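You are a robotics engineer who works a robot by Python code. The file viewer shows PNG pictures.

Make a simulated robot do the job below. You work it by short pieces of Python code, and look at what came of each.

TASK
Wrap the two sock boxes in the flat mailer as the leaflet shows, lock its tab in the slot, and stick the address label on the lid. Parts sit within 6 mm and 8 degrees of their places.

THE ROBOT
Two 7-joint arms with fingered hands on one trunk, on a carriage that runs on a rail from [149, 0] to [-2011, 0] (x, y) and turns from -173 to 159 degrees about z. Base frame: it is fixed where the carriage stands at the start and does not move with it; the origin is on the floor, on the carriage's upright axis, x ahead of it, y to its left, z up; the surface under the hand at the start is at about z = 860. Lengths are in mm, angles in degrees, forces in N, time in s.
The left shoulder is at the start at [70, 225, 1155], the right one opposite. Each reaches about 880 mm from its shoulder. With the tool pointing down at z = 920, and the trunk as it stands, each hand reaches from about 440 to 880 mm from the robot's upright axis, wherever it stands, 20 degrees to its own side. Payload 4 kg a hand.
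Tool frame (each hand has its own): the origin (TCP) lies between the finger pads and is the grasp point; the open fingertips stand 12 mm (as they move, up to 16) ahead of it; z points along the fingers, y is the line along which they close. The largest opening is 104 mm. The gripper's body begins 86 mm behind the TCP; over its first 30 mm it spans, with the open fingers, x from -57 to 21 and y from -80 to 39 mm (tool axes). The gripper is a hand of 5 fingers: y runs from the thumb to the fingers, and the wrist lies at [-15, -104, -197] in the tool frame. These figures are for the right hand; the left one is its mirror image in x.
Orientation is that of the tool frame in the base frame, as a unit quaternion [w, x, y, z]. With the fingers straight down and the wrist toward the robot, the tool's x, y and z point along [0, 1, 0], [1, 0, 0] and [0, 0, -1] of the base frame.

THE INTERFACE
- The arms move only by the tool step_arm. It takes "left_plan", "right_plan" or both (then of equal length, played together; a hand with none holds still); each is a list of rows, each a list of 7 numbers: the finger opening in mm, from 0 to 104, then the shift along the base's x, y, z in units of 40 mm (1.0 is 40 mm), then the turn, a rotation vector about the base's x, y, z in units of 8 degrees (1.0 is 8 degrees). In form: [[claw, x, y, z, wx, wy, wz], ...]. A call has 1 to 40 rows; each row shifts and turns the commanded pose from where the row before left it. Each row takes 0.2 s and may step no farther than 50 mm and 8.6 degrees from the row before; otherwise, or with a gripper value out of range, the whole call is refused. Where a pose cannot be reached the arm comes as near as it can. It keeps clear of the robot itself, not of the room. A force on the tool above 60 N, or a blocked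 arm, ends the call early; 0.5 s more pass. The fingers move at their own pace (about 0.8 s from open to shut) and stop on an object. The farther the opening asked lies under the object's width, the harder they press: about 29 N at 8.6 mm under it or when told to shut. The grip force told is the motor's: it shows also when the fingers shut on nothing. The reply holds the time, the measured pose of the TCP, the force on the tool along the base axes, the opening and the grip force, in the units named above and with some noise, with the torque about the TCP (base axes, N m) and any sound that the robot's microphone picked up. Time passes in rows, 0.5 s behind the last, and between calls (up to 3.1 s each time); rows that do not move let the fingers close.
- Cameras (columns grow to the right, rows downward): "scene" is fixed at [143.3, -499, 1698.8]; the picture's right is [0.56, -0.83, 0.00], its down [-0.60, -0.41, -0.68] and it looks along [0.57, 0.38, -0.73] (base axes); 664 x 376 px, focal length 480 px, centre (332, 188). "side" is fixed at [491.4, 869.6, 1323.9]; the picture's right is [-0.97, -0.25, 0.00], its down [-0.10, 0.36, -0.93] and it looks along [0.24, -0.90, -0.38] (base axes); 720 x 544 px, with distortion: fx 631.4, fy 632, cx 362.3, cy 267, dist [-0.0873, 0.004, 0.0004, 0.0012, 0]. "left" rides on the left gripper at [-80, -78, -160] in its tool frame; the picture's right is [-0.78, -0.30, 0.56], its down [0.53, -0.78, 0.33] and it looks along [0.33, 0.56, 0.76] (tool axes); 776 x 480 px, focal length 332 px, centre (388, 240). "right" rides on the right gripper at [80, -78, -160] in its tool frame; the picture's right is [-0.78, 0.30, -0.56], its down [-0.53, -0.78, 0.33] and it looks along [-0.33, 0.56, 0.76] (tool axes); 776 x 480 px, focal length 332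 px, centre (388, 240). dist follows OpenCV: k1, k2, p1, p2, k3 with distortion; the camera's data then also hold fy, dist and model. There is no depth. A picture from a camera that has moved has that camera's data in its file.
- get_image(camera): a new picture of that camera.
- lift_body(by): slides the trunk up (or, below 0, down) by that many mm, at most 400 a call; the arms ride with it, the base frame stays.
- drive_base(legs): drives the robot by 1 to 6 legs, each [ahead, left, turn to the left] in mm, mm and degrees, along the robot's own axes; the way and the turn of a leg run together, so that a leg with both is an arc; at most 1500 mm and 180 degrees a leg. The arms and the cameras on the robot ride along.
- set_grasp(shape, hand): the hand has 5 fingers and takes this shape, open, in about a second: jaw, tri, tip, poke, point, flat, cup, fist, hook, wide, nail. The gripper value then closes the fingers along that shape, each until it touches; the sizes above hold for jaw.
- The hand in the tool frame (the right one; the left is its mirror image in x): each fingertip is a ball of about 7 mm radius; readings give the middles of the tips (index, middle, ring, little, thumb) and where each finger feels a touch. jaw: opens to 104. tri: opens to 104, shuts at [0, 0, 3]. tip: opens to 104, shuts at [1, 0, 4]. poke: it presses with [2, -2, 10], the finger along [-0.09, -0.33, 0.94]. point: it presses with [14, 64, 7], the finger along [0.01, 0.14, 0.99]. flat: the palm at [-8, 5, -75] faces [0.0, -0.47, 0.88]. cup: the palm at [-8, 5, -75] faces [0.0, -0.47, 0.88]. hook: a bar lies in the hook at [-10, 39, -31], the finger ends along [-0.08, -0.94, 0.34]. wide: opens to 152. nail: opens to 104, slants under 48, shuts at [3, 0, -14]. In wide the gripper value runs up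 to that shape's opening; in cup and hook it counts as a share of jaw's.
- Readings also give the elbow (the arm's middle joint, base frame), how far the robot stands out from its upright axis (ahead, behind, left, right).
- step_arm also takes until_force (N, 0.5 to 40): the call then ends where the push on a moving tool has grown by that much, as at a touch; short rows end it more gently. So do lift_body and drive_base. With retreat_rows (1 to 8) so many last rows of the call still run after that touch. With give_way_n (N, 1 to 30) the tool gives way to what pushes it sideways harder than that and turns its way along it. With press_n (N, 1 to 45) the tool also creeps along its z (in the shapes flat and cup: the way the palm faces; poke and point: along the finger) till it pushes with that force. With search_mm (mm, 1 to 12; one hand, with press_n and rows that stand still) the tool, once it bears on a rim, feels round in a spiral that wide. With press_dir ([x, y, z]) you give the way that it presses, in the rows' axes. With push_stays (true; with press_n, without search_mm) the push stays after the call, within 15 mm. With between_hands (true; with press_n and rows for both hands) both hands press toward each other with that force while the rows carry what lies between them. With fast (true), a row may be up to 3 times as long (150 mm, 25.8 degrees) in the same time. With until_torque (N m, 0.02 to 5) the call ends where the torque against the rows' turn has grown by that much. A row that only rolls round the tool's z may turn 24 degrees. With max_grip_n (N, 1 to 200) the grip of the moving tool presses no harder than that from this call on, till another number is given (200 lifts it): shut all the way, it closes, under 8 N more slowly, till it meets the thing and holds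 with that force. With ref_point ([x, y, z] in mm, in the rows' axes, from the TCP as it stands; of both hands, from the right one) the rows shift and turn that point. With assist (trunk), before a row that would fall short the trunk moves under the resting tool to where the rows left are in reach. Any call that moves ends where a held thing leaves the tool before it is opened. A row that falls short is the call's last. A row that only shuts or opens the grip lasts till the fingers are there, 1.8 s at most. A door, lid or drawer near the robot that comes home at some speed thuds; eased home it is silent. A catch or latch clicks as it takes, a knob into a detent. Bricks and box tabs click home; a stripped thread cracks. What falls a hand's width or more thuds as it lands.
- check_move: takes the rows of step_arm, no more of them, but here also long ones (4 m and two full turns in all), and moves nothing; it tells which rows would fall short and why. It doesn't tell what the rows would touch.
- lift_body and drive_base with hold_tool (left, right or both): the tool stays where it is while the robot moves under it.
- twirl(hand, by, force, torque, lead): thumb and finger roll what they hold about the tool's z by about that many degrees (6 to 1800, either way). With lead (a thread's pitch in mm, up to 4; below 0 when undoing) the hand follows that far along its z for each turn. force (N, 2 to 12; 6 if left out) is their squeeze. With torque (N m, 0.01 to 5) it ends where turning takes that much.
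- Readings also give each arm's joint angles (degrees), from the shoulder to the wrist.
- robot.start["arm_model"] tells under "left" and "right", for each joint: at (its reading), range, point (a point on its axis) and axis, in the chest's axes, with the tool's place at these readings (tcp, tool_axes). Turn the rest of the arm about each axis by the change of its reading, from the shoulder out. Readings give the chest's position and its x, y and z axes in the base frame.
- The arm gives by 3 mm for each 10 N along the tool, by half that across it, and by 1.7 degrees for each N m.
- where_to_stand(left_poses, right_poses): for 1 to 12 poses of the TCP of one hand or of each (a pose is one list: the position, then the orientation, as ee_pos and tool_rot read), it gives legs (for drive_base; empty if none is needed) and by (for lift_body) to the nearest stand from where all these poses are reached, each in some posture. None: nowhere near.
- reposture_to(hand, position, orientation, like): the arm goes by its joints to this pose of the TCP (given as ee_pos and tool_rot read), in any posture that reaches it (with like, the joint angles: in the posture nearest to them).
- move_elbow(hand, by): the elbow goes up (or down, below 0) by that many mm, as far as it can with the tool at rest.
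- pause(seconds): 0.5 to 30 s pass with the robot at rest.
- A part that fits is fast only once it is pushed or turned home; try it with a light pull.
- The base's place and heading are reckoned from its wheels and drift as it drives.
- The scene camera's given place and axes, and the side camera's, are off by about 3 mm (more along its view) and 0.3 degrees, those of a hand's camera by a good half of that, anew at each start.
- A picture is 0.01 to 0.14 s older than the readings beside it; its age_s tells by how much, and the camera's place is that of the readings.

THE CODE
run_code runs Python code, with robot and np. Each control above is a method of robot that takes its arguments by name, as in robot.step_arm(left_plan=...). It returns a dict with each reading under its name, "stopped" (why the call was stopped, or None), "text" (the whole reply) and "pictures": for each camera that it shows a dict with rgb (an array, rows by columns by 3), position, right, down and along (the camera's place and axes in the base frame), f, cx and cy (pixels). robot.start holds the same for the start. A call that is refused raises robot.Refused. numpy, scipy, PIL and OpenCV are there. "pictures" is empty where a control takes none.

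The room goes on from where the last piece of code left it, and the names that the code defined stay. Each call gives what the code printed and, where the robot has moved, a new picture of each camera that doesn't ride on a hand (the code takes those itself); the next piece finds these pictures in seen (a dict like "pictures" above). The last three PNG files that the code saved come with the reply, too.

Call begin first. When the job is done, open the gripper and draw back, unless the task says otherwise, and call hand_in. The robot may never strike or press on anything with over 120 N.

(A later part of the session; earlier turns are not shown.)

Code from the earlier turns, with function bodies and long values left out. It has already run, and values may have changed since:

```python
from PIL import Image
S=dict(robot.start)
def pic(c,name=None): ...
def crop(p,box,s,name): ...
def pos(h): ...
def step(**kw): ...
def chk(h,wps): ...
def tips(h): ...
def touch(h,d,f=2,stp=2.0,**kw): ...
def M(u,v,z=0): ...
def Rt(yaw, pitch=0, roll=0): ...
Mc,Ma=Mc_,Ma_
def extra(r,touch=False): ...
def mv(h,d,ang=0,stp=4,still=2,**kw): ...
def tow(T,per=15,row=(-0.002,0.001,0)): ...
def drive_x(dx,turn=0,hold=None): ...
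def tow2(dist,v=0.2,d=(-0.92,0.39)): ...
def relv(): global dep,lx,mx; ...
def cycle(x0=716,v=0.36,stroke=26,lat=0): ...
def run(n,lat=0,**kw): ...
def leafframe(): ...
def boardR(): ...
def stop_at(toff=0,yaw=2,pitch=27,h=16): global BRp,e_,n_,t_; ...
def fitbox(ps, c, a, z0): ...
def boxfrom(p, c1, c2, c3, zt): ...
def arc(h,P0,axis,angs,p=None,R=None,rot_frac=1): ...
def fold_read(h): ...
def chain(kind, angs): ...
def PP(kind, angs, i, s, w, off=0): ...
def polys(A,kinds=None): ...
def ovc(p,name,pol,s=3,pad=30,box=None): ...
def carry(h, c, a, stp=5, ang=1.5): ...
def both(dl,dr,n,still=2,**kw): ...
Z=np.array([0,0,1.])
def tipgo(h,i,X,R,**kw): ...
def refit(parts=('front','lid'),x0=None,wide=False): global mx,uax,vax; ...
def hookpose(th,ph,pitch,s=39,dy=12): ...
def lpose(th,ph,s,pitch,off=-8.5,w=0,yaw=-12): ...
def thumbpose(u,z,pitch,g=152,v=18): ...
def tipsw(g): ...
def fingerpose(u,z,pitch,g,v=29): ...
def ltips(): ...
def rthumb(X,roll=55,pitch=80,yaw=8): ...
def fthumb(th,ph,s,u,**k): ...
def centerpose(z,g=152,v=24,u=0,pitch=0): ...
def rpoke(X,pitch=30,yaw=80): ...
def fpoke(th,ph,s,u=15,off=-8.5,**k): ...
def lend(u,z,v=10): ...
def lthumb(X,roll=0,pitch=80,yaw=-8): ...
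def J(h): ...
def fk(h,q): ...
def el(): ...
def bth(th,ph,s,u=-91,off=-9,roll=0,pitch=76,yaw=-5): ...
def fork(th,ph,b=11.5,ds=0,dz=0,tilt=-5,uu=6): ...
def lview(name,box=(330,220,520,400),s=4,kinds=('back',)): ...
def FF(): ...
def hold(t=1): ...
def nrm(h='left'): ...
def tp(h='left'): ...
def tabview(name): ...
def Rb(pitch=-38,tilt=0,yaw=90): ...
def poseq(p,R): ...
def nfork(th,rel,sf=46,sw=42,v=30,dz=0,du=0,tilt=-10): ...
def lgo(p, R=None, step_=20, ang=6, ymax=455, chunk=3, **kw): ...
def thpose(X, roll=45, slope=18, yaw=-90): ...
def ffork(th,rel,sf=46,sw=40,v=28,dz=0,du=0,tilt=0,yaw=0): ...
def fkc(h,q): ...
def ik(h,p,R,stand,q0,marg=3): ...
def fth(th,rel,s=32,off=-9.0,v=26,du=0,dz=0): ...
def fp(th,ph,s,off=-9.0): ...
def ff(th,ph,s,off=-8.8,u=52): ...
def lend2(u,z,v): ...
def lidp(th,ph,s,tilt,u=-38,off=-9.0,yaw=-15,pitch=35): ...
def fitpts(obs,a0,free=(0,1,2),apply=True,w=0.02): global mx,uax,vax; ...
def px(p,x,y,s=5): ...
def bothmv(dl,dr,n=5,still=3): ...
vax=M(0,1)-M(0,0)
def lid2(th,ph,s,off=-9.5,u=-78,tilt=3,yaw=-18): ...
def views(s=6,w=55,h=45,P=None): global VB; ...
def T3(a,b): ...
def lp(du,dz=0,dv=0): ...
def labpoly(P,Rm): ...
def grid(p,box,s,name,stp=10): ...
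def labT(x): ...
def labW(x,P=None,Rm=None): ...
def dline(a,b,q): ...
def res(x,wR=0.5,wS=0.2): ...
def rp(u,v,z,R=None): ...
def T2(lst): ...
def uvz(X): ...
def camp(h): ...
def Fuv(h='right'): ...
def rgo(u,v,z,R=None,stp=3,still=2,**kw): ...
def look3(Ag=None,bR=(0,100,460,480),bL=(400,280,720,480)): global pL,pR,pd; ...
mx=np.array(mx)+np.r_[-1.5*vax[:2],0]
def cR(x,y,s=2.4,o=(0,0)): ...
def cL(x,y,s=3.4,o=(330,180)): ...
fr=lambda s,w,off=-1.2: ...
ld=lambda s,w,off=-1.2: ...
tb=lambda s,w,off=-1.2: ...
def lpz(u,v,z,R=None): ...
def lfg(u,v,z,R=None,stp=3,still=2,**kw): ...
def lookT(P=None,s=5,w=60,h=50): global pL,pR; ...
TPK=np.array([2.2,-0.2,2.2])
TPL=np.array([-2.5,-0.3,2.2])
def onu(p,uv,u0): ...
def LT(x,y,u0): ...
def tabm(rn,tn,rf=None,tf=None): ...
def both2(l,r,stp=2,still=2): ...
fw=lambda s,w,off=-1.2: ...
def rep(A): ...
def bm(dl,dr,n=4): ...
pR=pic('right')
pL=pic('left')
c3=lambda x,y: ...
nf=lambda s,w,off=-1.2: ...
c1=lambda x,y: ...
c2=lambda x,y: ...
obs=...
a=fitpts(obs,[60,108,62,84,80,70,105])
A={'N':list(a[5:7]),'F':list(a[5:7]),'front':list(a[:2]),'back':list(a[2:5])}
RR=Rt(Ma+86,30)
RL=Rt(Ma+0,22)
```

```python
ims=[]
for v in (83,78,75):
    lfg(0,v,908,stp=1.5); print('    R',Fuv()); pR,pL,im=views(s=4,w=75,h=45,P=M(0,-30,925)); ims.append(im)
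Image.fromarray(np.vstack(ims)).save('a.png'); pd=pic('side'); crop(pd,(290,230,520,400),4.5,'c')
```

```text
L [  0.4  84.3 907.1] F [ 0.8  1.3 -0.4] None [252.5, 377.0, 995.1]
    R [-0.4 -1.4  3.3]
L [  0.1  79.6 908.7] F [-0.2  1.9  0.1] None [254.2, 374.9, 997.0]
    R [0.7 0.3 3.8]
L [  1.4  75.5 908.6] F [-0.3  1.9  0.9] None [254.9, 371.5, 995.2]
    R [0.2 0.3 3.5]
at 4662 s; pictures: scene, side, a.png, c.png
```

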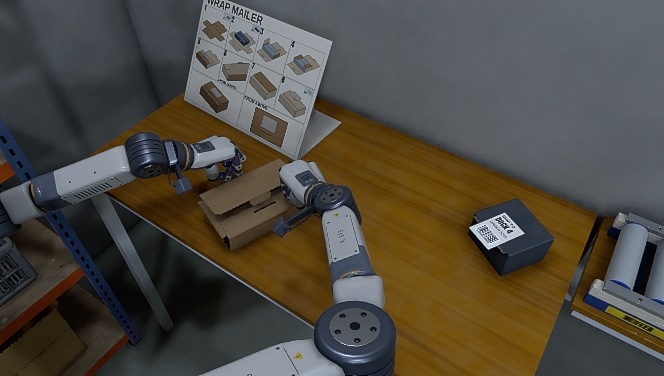

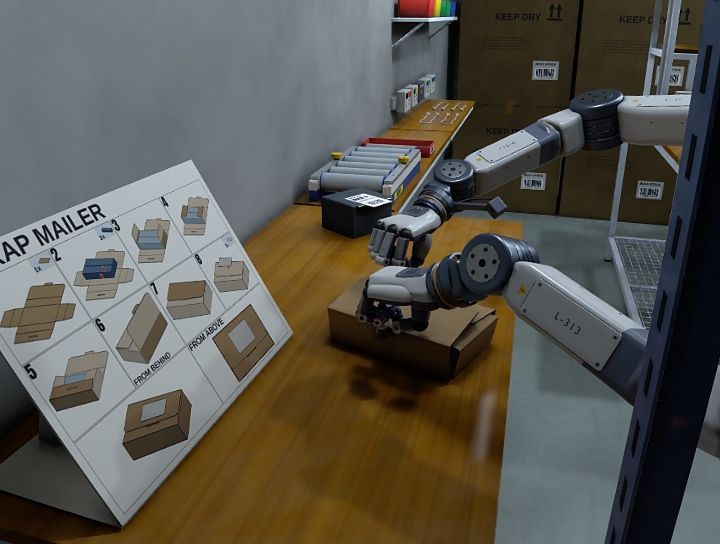

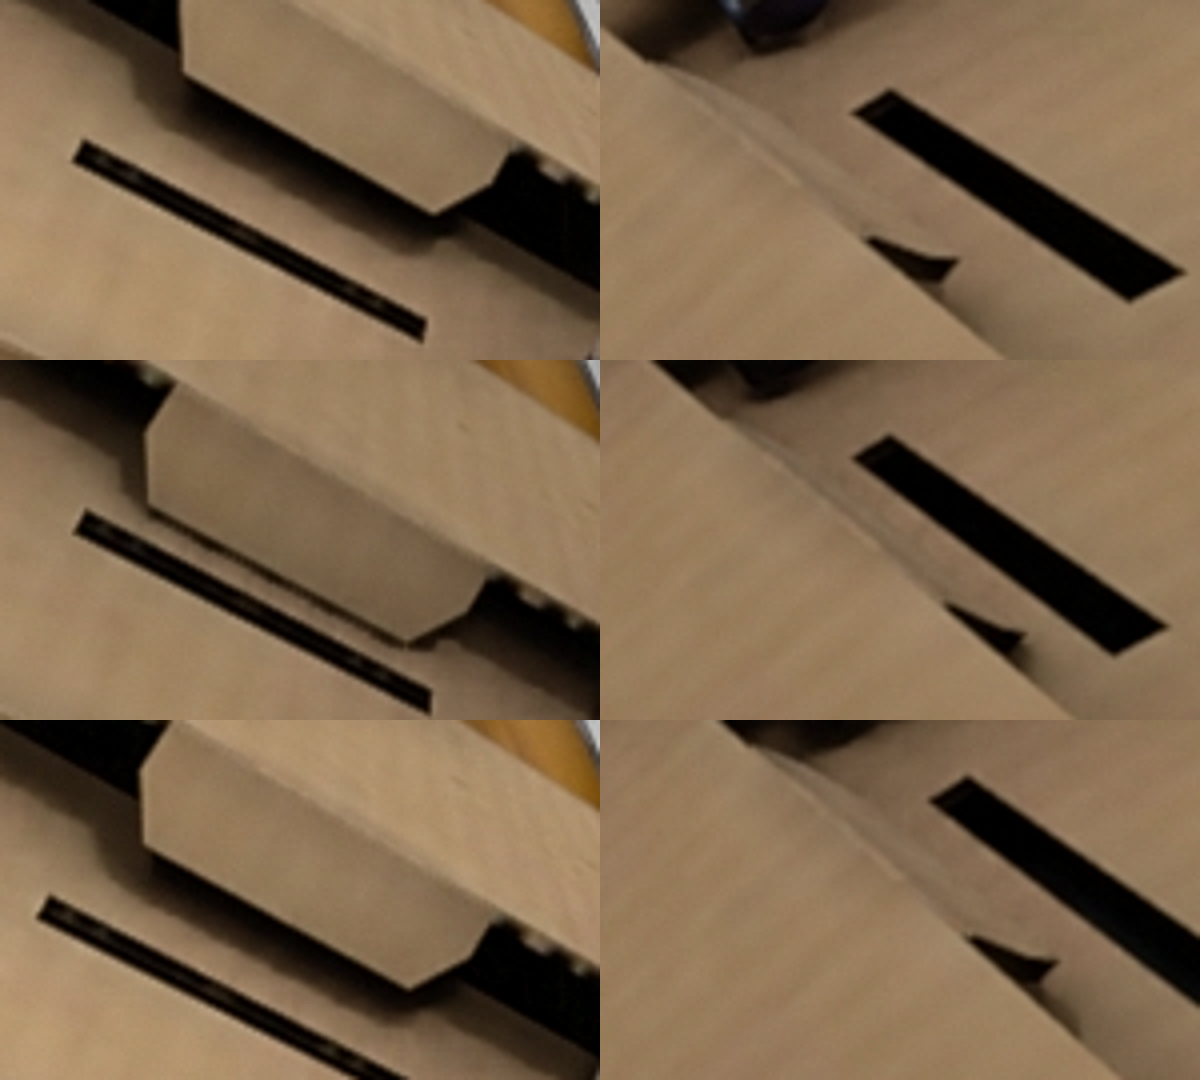

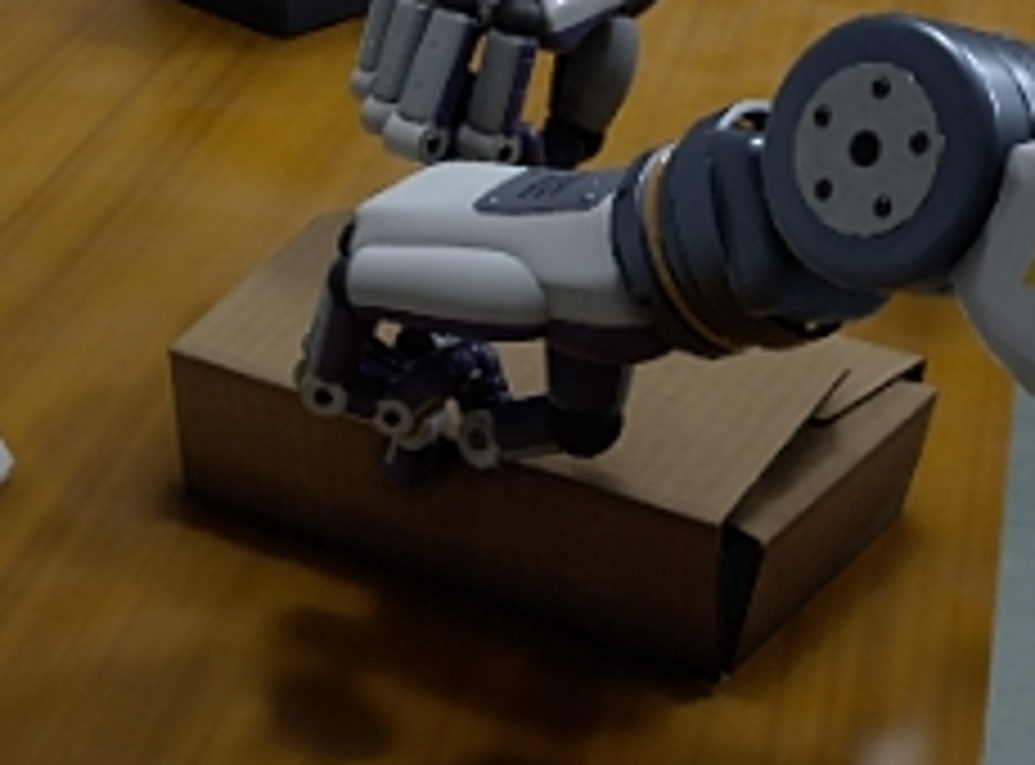

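```python
ovc(pR,'a',polys({'N':[74,100],'front':[82,92],'back':[85,82,80]}),s=2.4,box=(0,0,460,380)); ovc(pL,'b',[],s=2.4,box=(250,0,776,420))
print(T3((143,124),(1058,241)),T3((500,200),(752,22)))
```

```text
[-21.  -35.7  62.    0.2] [ 24.1 -28.7  75.4   1.1]
at 4662 s; pictures: a.png, b.png
```

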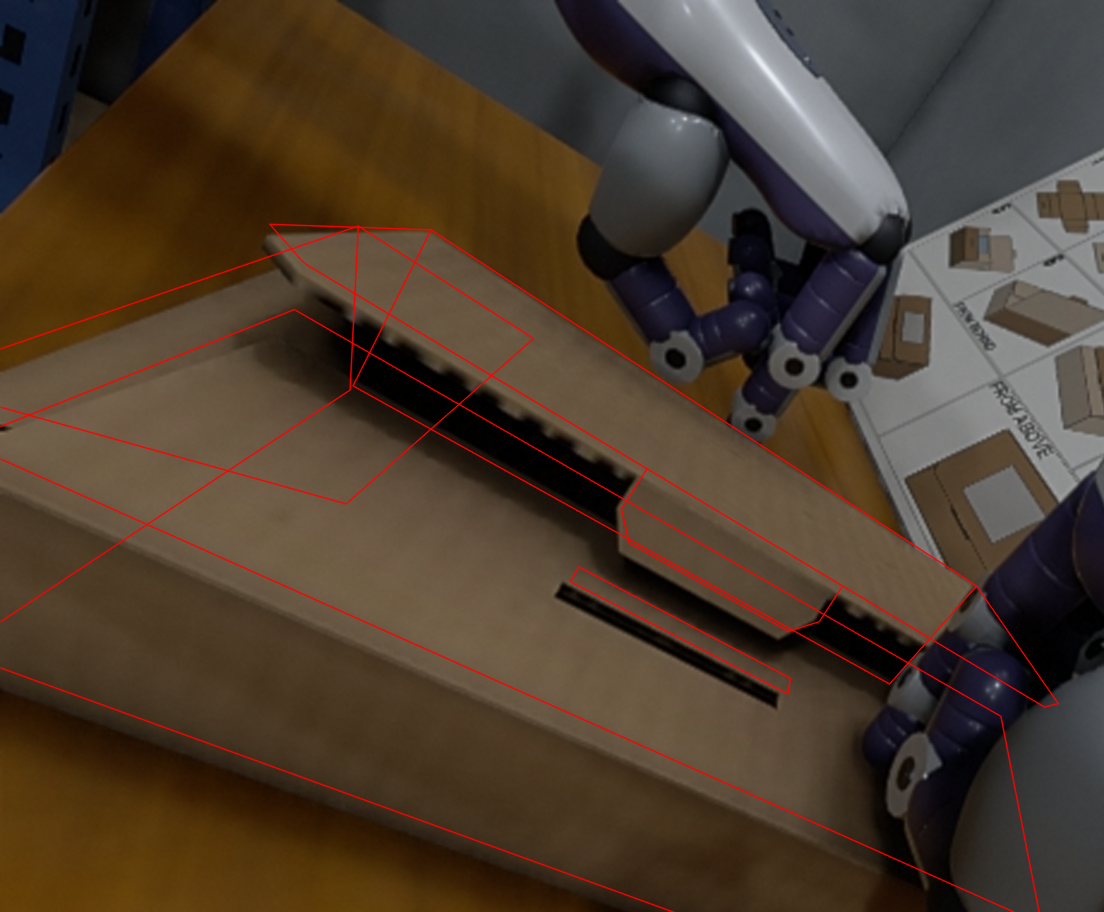

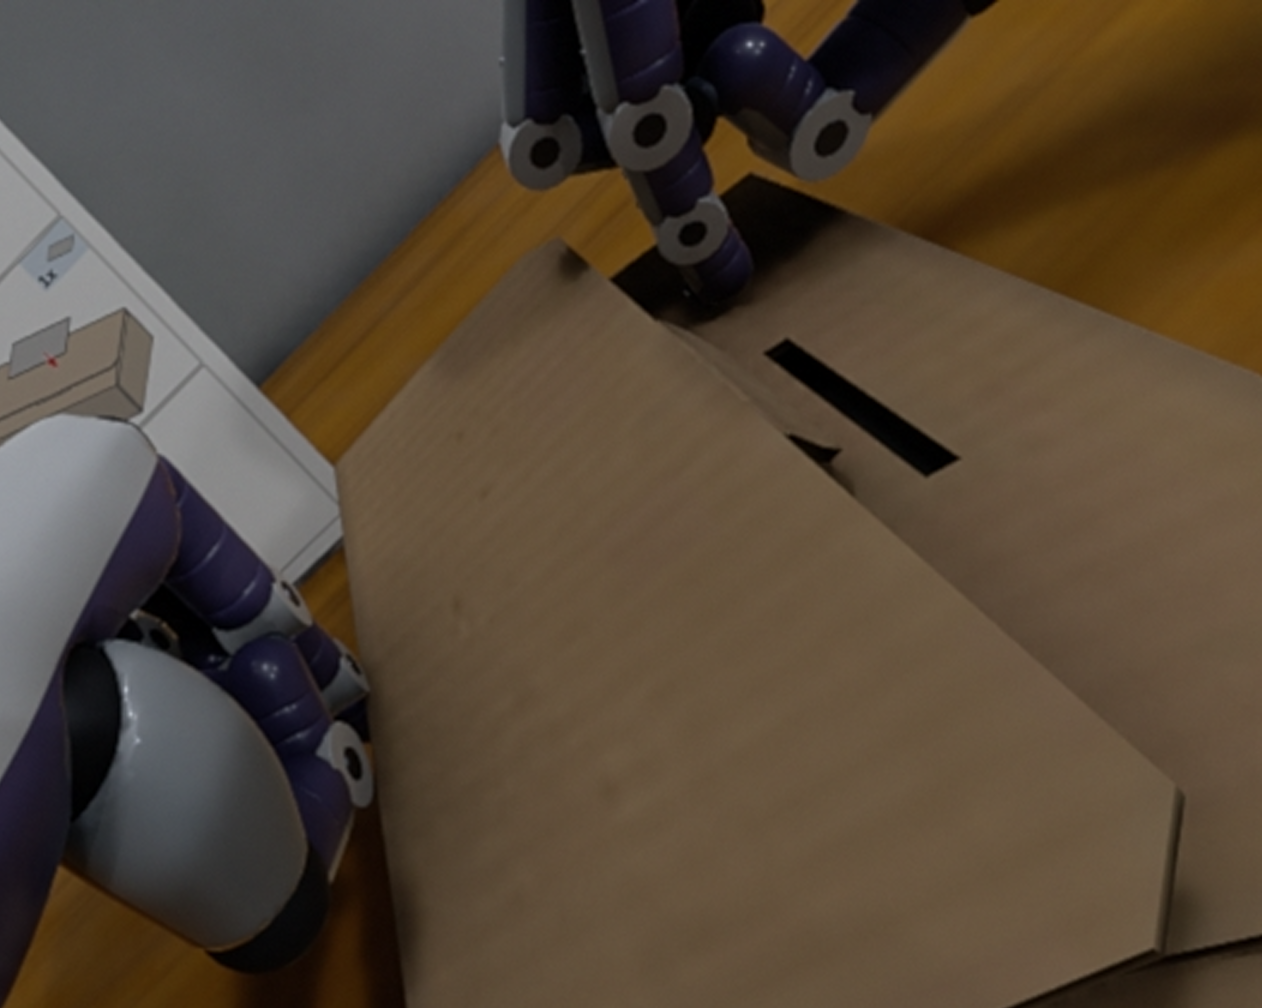

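```python
import inspect
print(mx,Ma,A)
print(pos('left'),pos('right'))
```

```text
[638.   42.8 -20.7] -20.715200346743377 {'N': [np.float64(69.20228418858756), np.float64(108.1078164678529)], 'F': [np.float64(69.20228418858756), np.float64(108.1078164678529)], 'front': [np.float64(64.23949092311962), np.float64(109.17742875360729)], 'back': [np.float64(59.43438797805761), np.float64(89.4888438532719), np.float64(71.45425399741721)]}
[664.5 114.7 910.5] [675.8 -17.  925.1]
at 4662 s; pictures: none, as the robot has not moved
```

```python
pR=pic('right','R.png'); pL=pic('left','L.png'); pS=pic('side'); pC=pic('scene')
crop(pS,(250,230,560,440),4,'S.png')
print(rp.__doc__, TPK, TPL)
print(Fuv('right'),Fuv('left'))
print(uvz(tips('right')[0]),uvz(tips('left')[0]))
import dis
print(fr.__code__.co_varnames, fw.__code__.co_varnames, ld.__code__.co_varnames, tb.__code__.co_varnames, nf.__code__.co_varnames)
print(RR,RL)
```

```text
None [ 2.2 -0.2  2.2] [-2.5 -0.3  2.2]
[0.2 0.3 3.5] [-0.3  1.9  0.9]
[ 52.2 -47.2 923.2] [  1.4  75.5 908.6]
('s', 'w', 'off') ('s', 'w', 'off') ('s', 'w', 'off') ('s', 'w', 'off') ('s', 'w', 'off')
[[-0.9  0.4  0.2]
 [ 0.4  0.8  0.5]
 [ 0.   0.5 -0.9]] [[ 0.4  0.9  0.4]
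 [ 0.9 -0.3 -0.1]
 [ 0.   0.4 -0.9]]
at 4662 s; pictures: R.png.png, L.png.png, S.png.png
```

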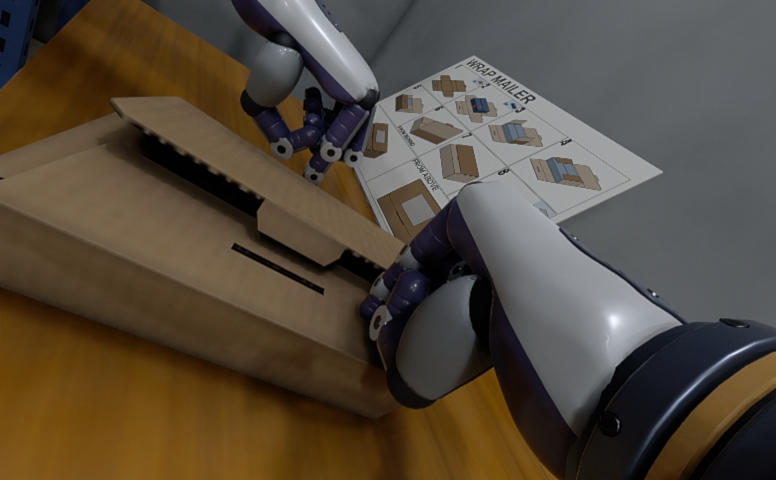

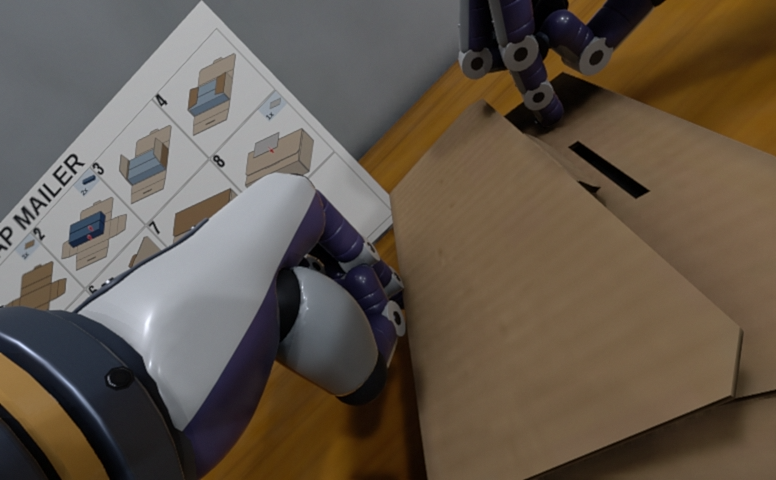

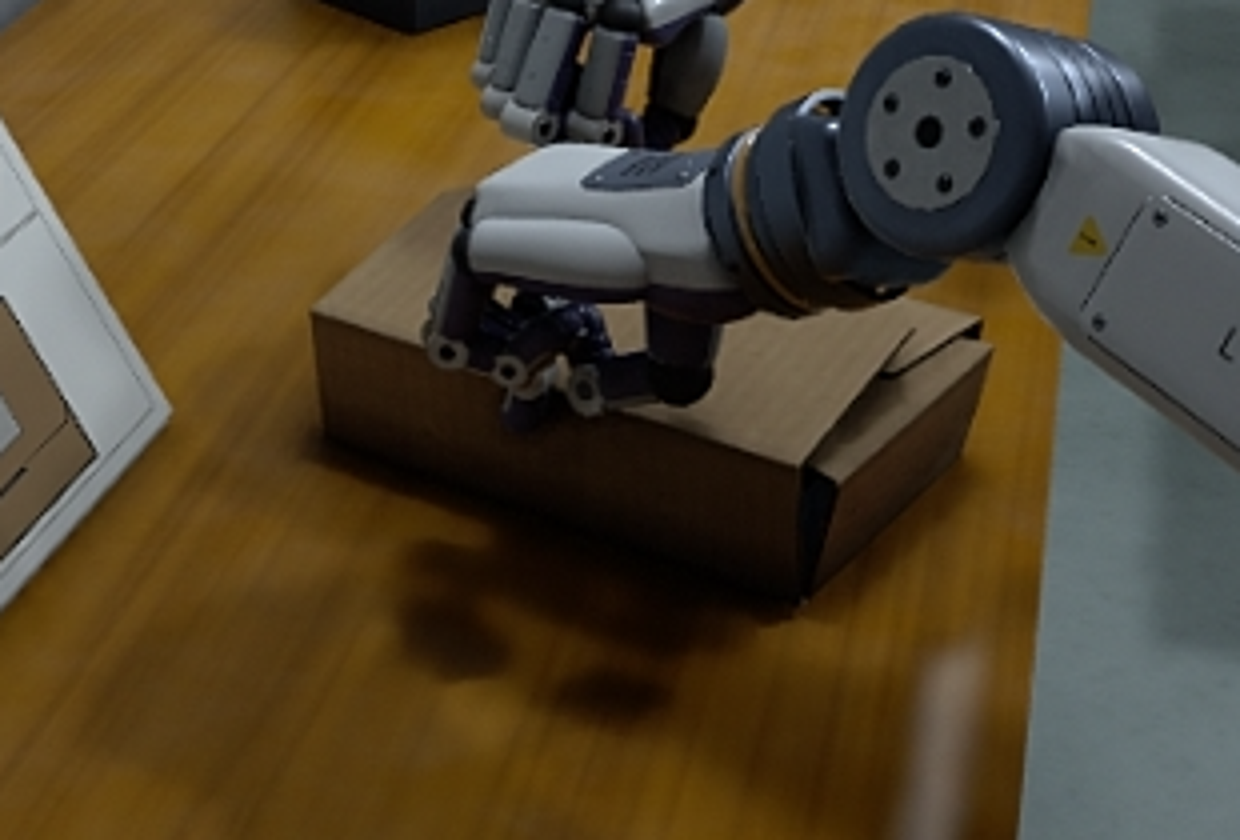

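```python
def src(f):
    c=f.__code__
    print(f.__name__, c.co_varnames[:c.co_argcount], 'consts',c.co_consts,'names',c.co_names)
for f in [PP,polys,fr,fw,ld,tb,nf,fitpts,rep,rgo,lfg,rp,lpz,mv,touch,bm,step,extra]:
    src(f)
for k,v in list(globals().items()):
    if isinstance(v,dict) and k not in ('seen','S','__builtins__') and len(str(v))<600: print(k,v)
```

```text
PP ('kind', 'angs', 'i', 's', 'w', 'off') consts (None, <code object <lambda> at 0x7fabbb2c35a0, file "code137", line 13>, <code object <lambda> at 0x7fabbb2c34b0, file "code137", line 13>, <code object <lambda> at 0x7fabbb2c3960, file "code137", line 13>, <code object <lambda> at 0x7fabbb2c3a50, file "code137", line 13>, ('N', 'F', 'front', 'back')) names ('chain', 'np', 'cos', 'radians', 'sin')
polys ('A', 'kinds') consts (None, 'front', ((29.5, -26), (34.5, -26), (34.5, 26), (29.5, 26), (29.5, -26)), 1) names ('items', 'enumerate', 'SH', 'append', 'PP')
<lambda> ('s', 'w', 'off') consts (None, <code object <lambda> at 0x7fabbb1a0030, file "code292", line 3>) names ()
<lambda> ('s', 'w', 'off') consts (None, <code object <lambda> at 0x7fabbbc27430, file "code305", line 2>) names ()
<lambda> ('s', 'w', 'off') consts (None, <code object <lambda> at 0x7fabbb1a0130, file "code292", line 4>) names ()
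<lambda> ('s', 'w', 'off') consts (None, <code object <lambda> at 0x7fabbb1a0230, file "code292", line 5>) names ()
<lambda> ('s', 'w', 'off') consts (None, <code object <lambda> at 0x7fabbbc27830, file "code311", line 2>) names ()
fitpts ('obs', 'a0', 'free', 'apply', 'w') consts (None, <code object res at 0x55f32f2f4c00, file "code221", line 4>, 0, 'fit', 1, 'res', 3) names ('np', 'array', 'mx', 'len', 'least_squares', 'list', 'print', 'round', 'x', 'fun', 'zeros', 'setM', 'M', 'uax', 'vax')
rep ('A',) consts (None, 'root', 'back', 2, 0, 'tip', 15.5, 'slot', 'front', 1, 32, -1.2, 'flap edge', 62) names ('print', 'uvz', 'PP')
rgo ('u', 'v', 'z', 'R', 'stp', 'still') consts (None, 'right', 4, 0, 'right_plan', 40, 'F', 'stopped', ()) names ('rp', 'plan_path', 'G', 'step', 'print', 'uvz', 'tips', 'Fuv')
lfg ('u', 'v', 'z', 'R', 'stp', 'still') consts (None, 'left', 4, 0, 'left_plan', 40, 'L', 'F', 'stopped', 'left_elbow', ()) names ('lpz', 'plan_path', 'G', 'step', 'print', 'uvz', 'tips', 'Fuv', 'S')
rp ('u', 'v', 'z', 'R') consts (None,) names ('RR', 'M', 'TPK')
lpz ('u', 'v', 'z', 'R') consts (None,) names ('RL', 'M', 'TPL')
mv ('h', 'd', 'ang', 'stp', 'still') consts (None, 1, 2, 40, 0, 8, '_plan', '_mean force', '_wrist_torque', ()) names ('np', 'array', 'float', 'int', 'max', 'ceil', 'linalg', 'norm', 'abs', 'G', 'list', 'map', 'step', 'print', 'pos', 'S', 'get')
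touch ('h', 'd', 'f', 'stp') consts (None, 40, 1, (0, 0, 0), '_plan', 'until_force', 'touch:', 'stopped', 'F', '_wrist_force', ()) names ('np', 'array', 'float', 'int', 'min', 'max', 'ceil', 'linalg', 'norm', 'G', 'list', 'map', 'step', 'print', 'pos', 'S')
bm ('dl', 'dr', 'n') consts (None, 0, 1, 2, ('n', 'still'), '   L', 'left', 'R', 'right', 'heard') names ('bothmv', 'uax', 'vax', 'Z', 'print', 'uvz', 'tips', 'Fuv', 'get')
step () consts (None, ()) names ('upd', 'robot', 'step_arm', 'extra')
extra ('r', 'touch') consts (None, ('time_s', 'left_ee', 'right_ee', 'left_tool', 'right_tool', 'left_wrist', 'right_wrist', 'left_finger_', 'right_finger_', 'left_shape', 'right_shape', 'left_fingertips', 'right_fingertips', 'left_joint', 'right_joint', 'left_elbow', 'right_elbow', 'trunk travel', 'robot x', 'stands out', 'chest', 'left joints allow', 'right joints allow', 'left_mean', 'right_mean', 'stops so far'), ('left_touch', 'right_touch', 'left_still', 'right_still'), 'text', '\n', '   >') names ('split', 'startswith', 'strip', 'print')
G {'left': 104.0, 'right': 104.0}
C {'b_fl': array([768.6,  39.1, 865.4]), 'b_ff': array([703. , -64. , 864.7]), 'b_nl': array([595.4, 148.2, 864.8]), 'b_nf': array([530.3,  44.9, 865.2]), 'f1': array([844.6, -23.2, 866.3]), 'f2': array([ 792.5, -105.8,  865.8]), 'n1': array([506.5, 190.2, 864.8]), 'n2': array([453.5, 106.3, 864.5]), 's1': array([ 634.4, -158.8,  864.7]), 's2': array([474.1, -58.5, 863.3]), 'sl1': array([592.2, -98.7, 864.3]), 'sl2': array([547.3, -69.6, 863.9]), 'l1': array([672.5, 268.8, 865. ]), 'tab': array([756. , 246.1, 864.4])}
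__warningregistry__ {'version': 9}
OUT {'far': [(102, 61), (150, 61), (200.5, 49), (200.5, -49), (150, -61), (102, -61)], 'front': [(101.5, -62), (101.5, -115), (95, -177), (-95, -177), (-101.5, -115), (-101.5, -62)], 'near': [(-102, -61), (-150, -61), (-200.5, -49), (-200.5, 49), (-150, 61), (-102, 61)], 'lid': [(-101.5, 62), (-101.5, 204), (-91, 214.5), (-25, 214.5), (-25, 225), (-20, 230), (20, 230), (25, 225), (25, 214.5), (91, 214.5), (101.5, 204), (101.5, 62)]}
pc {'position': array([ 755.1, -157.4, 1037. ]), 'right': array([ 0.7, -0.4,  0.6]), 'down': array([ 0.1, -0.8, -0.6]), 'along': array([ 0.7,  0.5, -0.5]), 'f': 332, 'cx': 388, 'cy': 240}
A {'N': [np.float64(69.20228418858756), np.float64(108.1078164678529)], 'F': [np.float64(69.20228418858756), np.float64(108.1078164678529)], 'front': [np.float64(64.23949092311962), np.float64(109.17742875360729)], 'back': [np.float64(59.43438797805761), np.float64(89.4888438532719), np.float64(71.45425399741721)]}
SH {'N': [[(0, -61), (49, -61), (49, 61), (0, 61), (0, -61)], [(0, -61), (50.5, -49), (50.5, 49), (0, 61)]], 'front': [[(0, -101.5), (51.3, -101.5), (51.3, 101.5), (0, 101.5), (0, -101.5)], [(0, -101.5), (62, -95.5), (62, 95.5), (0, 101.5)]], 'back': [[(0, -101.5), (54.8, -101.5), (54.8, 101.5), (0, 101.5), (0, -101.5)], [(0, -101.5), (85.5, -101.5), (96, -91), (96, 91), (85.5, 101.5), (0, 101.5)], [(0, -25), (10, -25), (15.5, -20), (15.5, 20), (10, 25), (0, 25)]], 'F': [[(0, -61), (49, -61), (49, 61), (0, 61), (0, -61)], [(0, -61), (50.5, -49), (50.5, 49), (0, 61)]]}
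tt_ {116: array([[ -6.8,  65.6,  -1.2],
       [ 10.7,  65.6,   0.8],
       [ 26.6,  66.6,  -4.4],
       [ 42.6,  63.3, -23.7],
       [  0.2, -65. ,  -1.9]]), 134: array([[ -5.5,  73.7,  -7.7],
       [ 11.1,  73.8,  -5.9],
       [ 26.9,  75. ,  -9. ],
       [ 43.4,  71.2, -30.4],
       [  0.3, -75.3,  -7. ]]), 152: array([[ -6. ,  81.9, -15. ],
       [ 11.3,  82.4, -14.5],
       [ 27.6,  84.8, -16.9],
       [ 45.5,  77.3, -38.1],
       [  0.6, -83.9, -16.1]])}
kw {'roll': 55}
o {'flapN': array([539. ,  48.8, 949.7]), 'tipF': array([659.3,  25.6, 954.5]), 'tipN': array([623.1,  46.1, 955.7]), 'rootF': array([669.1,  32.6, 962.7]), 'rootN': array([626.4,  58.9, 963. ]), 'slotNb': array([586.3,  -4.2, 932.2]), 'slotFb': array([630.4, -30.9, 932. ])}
at 4662 s; pictures: none, as the robot has not moved
```

```python
import dis
c=[k for k in fitpts.__code__.co_consts if hasattr(k,'co_code')][0]
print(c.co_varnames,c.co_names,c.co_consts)
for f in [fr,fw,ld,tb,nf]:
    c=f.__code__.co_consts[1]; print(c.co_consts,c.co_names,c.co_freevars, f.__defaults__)
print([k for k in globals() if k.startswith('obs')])
try:
    for o_ in obs[:3]: print([type(x) for x in o_], o_[-1] if not isinstance(o_[-1],dict) else '')
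except Exception as e: print(e)
grid(pR,(0,80,420,440),3.2,'R',20)
grid(pL,(380,50,776,480),3.0,'L',20)
```

```text
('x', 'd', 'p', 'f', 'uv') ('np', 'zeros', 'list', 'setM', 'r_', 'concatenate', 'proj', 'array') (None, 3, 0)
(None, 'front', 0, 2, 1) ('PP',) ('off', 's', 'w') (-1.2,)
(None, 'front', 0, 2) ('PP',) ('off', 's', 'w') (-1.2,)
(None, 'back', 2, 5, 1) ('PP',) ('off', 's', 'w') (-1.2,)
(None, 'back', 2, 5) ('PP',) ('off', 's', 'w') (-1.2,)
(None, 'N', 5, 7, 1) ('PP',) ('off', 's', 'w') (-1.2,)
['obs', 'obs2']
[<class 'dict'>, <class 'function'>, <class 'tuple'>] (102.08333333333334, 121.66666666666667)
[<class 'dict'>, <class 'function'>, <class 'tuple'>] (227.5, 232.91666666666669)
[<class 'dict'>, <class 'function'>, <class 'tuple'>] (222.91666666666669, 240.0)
at 4662 s; pictures: R.png, L.png
```

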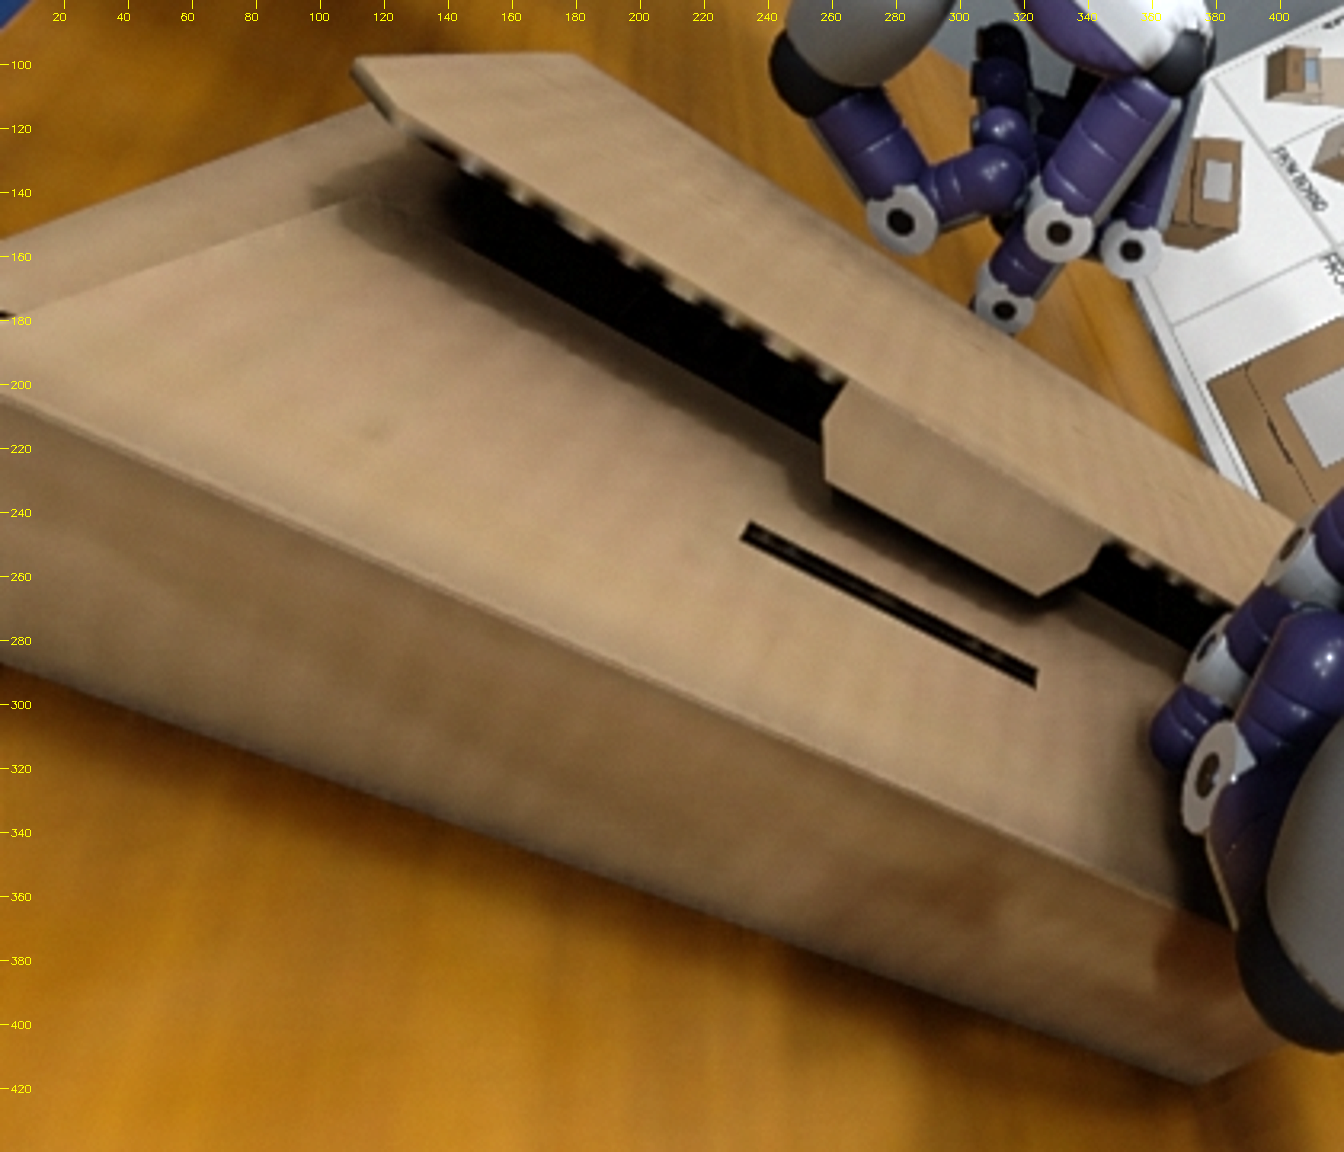

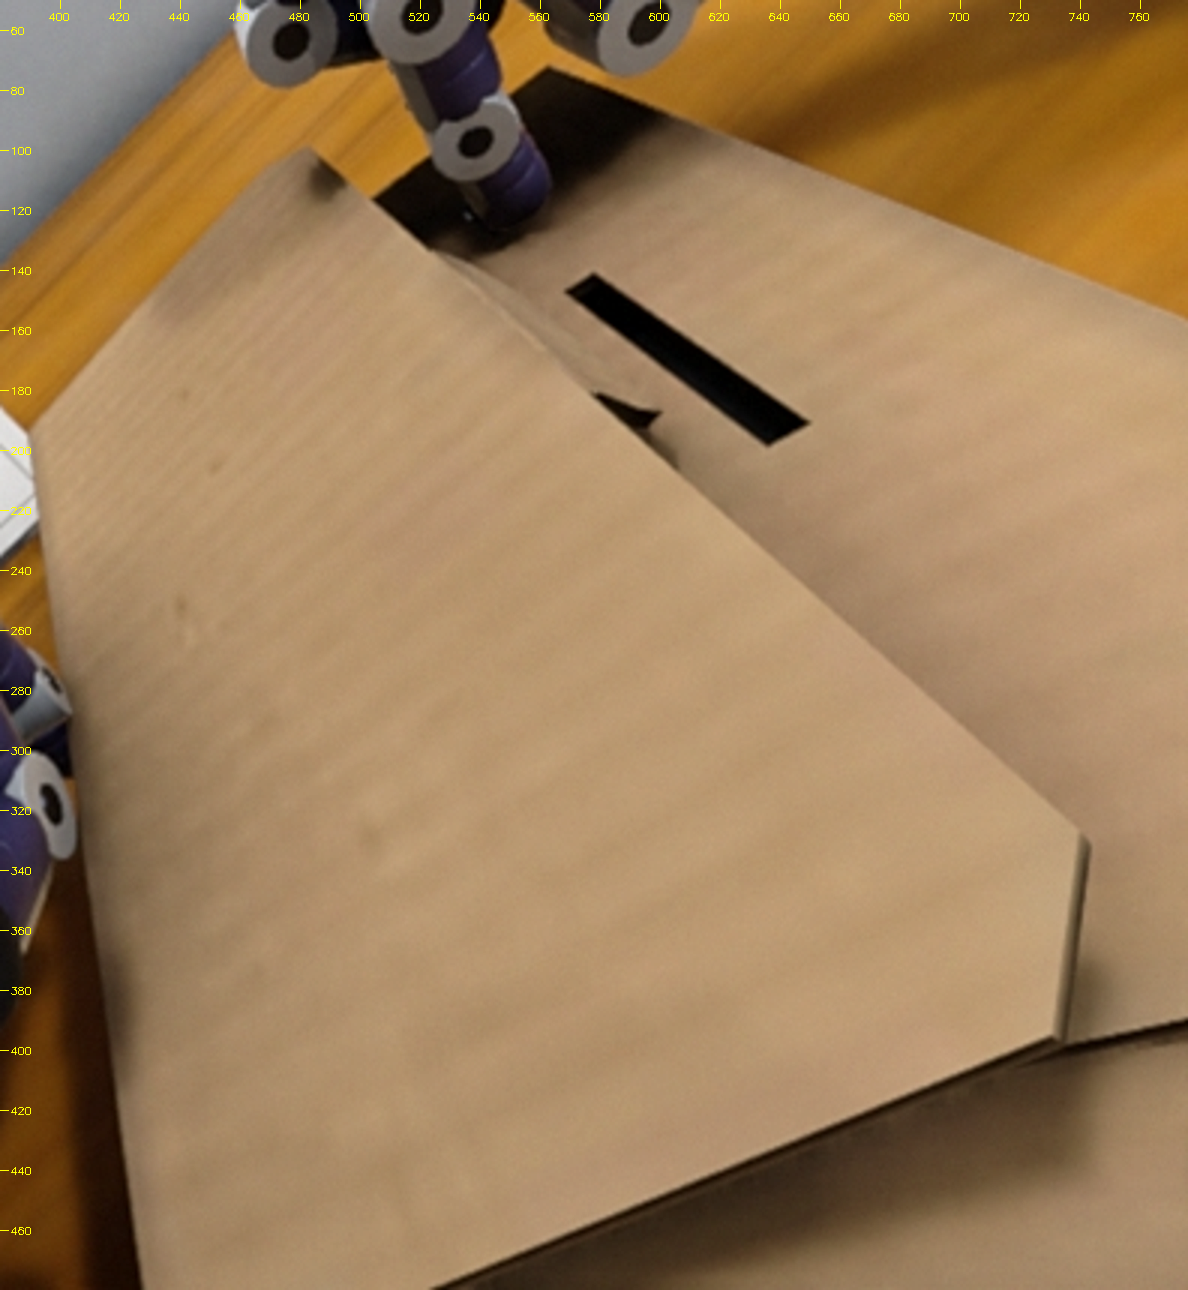

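```python
print(uvz(PP('front',[90,90],1,32,26,0)), uvz(PP('back',[90,90,90],2,15.5,20,0)))
bw=lambda s,w,off=-1.2: (lambda x: PP('back',x[2:5],0,s,w,off))
obs=[(pR,fr(34.5,-26),(234.4,243)),(pR,fr(29.5,-26),(231.3,248)),(pR,fr(29.5,26),(324.3,294.5)),(pR,fr(34.5,26),(324,289)),
(pR,tb(15.5,-20),(258.5,231)),(pR,tb(15.5,20),(324.4,266.3)),(pR,tb(10,25),(340,258.5)),(pR,ld(85.5,-101.5),(110.6,98.5)),(pR,ld(0,-101.5),(180.5,96.5)),
(pR,fw(0,101.5),(376,418.5)),
(pL,fr(34.5,26),(568,147)),(pL,fr(29.5,26),(578,140.7)),(pL,fr(29.5,-26),(650,190.5)),(pL,fr(34.5,-26),(636,198.5)),
(pL,ld(96,91),(483.5,98.5)),(pL,ld(96,-91),(740.5,327.5)),(pL,ld(85.5,-101.5),(732,395)),(pL,ld(0,101.5),(389.5,192)),(pL,fr(0,101.5),(563,72)),
(pS,bw(0,101.5),(330.5,339.3)),(pS,bw(0,-101.5),(450.5,380.8)),(pS,bw(54.8,101.5),(328,308.5)),(pS,bw(54.8,-101.5),(450.5,346))]
x=fitpts(obs,[82,93,85,83,78,74,95])
print(x,mx)
print(uvz(tips('right')[0]),uvz(tips('left')[0]))
```

```text
[ 26.  -31.7 914.3] [ 20.  -32.3 902.3]
fit [ 76.9  98.1  86.1  82.4 101.4  74.   95.   -1.7  -1.5  -0. ] res [ 0.3 -0.3 -0.2  1.2  1.1  2.3  2.6  0.9 -1.2 -2.1 -1.  -1.2 -3.6  4.4 -6.4 -3.5 -3.6 -2.6  0.6  1.6  0.5 -0.2  0.2  0.6 -1.   0.5 -0.8 -0.7  2.5  1.1 -1.
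 -2.4 -2.3 -0.6  1.   2.7  0.5  2.5 -1.3  0.2 -2.5  0.8 -1.1 -0.7 -1.7  1.1 -0.1  0.1  0.  -0.   0.5  0.   0. ]
[ 76.9  98.1  86.1  82.4 101.4  74.   95. ] [636.3  41.3 -20.7]
[ 53.3 -45.1 923.2] [  2.4  77.5 908.6]
at 4662 s; pictures: none, as the robot has not moved
```

```python
bm((0,20,0),(0,-2,2),n=6)
rgo(54,-62,950,stp=4)
bm((0,8,0),(0,-15,30),n=4)
lfg(2,105,985,stp=8)
print(S['left_elbow'],S['right_elbow'])
pR=pic('right','R'); pL=pic('left','L'); pS=pic('side'); crop(pS,(250,230,560,440),4,'S')
```

```text
FL [0.41, -0.14, -0.17] FR [0.43, 0.63, 2.67] touch [True, False, False, False, False]
   L [  3.2  95.  907.6] [ 0.4  0.  -0.2] R [ 54.  -48.6 922.4] [0.2 0.7 2.7] None
[ 55.7 -60.6 949.6] F [-0.   0.2  0.3] None
FL [-0.02, 0.19, 0.09] FR [0.09, -0.11, 0.0] touch [True, False, False, False, False]
   L [  4.2 103.4 907.5] [-0.1  0.2  0.1] R [ 54.6 -76.2 980.3] [ 0.1 -0.1  0. ] None
L [  3.7 105.1 983.7] F [-0.1 -0.   0.3] None [270.6, 391.6, 1033.6]
[270.6, 391.6, 1033.6] [350.0, -413.9, 1179.7]
at 4670 s; pictures: scene, side, R.png, L.png, S.png
```

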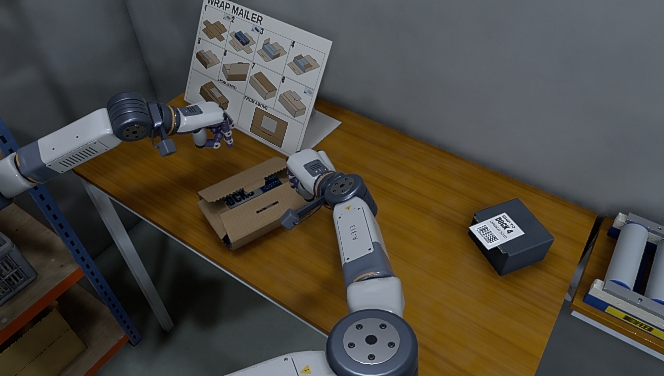

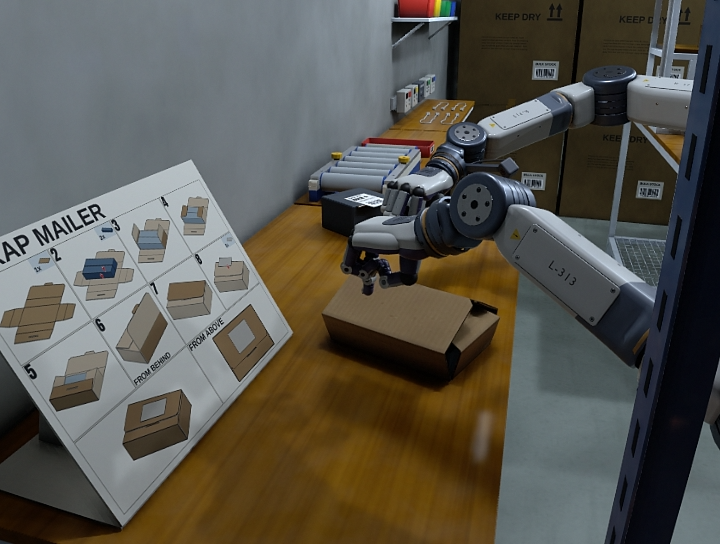

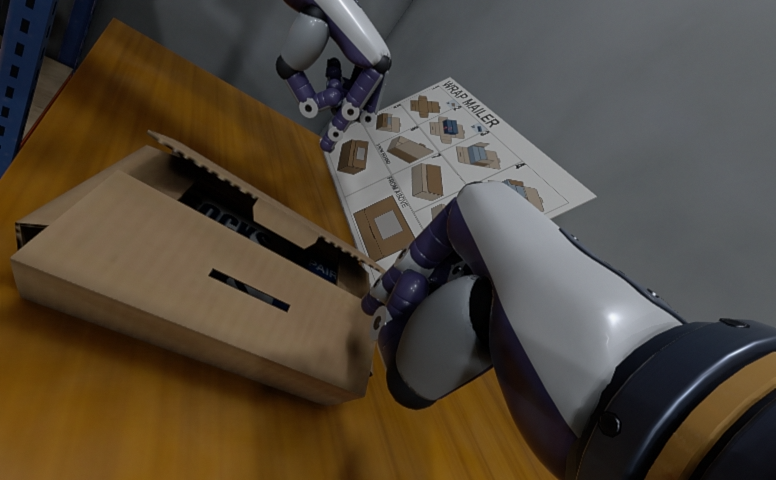

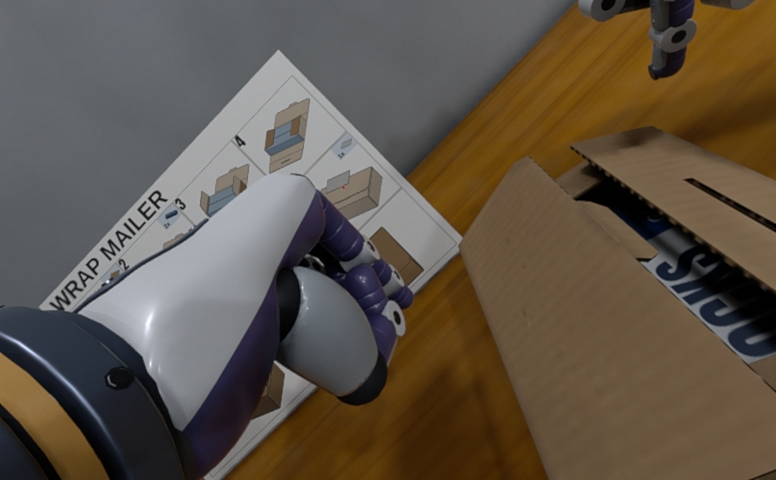

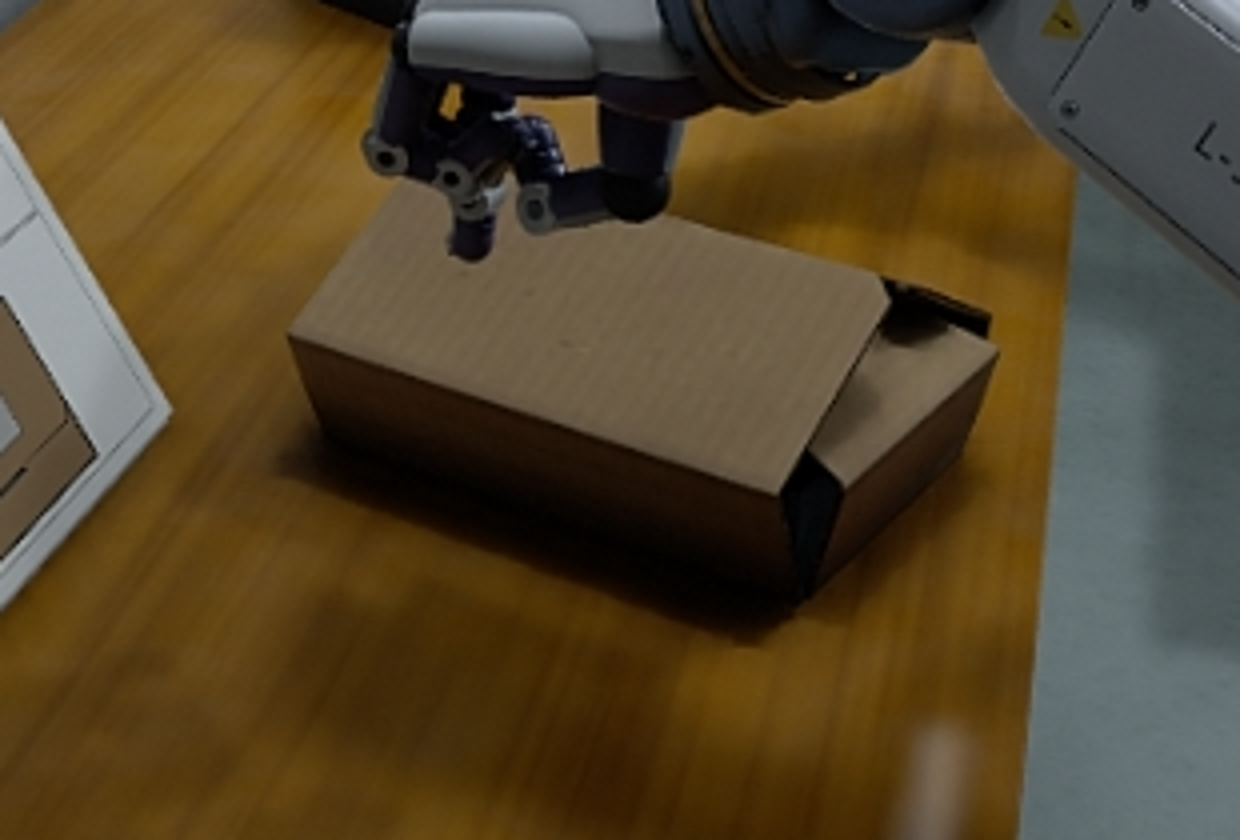

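```python
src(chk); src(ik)
RLe=Rt(Ma,45)
for R_,nm in [(Rt(Ma,45),'45'),(Rt(Ma,35),'35'),(Rt(Ma-20,45),'-20,45')]:
    for z in (975,898,875):
        p=lpz(-135,0,z,R_)
        try: print(nm,z,p,ik('left',p,R_))
        except Exception as e: print('ERR',e)
for z in (975,898,875):
    p=rp(135,0,z,Rt(Ma+86,22)); print(z,p,ik('right',p,Rt(Ma+86,22)))
```

```text
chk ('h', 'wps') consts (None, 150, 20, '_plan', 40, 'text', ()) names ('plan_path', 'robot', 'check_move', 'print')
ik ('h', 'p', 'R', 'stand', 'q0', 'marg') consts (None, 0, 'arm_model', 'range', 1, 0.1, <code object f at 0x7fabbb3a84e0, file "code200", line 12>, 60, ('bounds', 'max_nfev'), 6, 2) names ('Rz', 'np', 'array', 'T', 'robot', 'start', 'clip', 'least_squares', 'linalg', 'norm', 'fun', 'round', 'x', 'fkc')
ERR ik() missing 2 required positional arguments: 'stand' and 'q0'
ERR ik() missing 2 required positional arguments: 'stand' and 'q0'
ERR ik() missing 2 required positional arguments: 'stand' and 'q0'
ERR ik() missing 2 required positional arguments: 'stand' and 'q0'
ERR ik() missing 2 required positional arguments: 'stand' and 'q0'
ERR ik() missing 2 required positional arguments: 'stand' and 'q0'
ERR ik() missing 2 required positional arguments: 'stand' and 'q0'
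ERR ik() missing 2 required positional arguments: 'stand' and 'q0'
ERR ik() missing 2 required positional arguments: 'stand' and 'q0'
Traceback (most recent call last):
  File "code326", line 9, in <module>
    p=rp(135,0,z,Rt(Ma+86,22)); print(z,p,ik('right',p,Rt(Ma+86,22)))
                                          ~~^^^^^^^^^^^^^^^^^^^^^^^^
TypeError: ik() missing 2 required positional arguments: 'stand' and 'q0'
at 4670 s; pictures: none, as the robot has not moved
```

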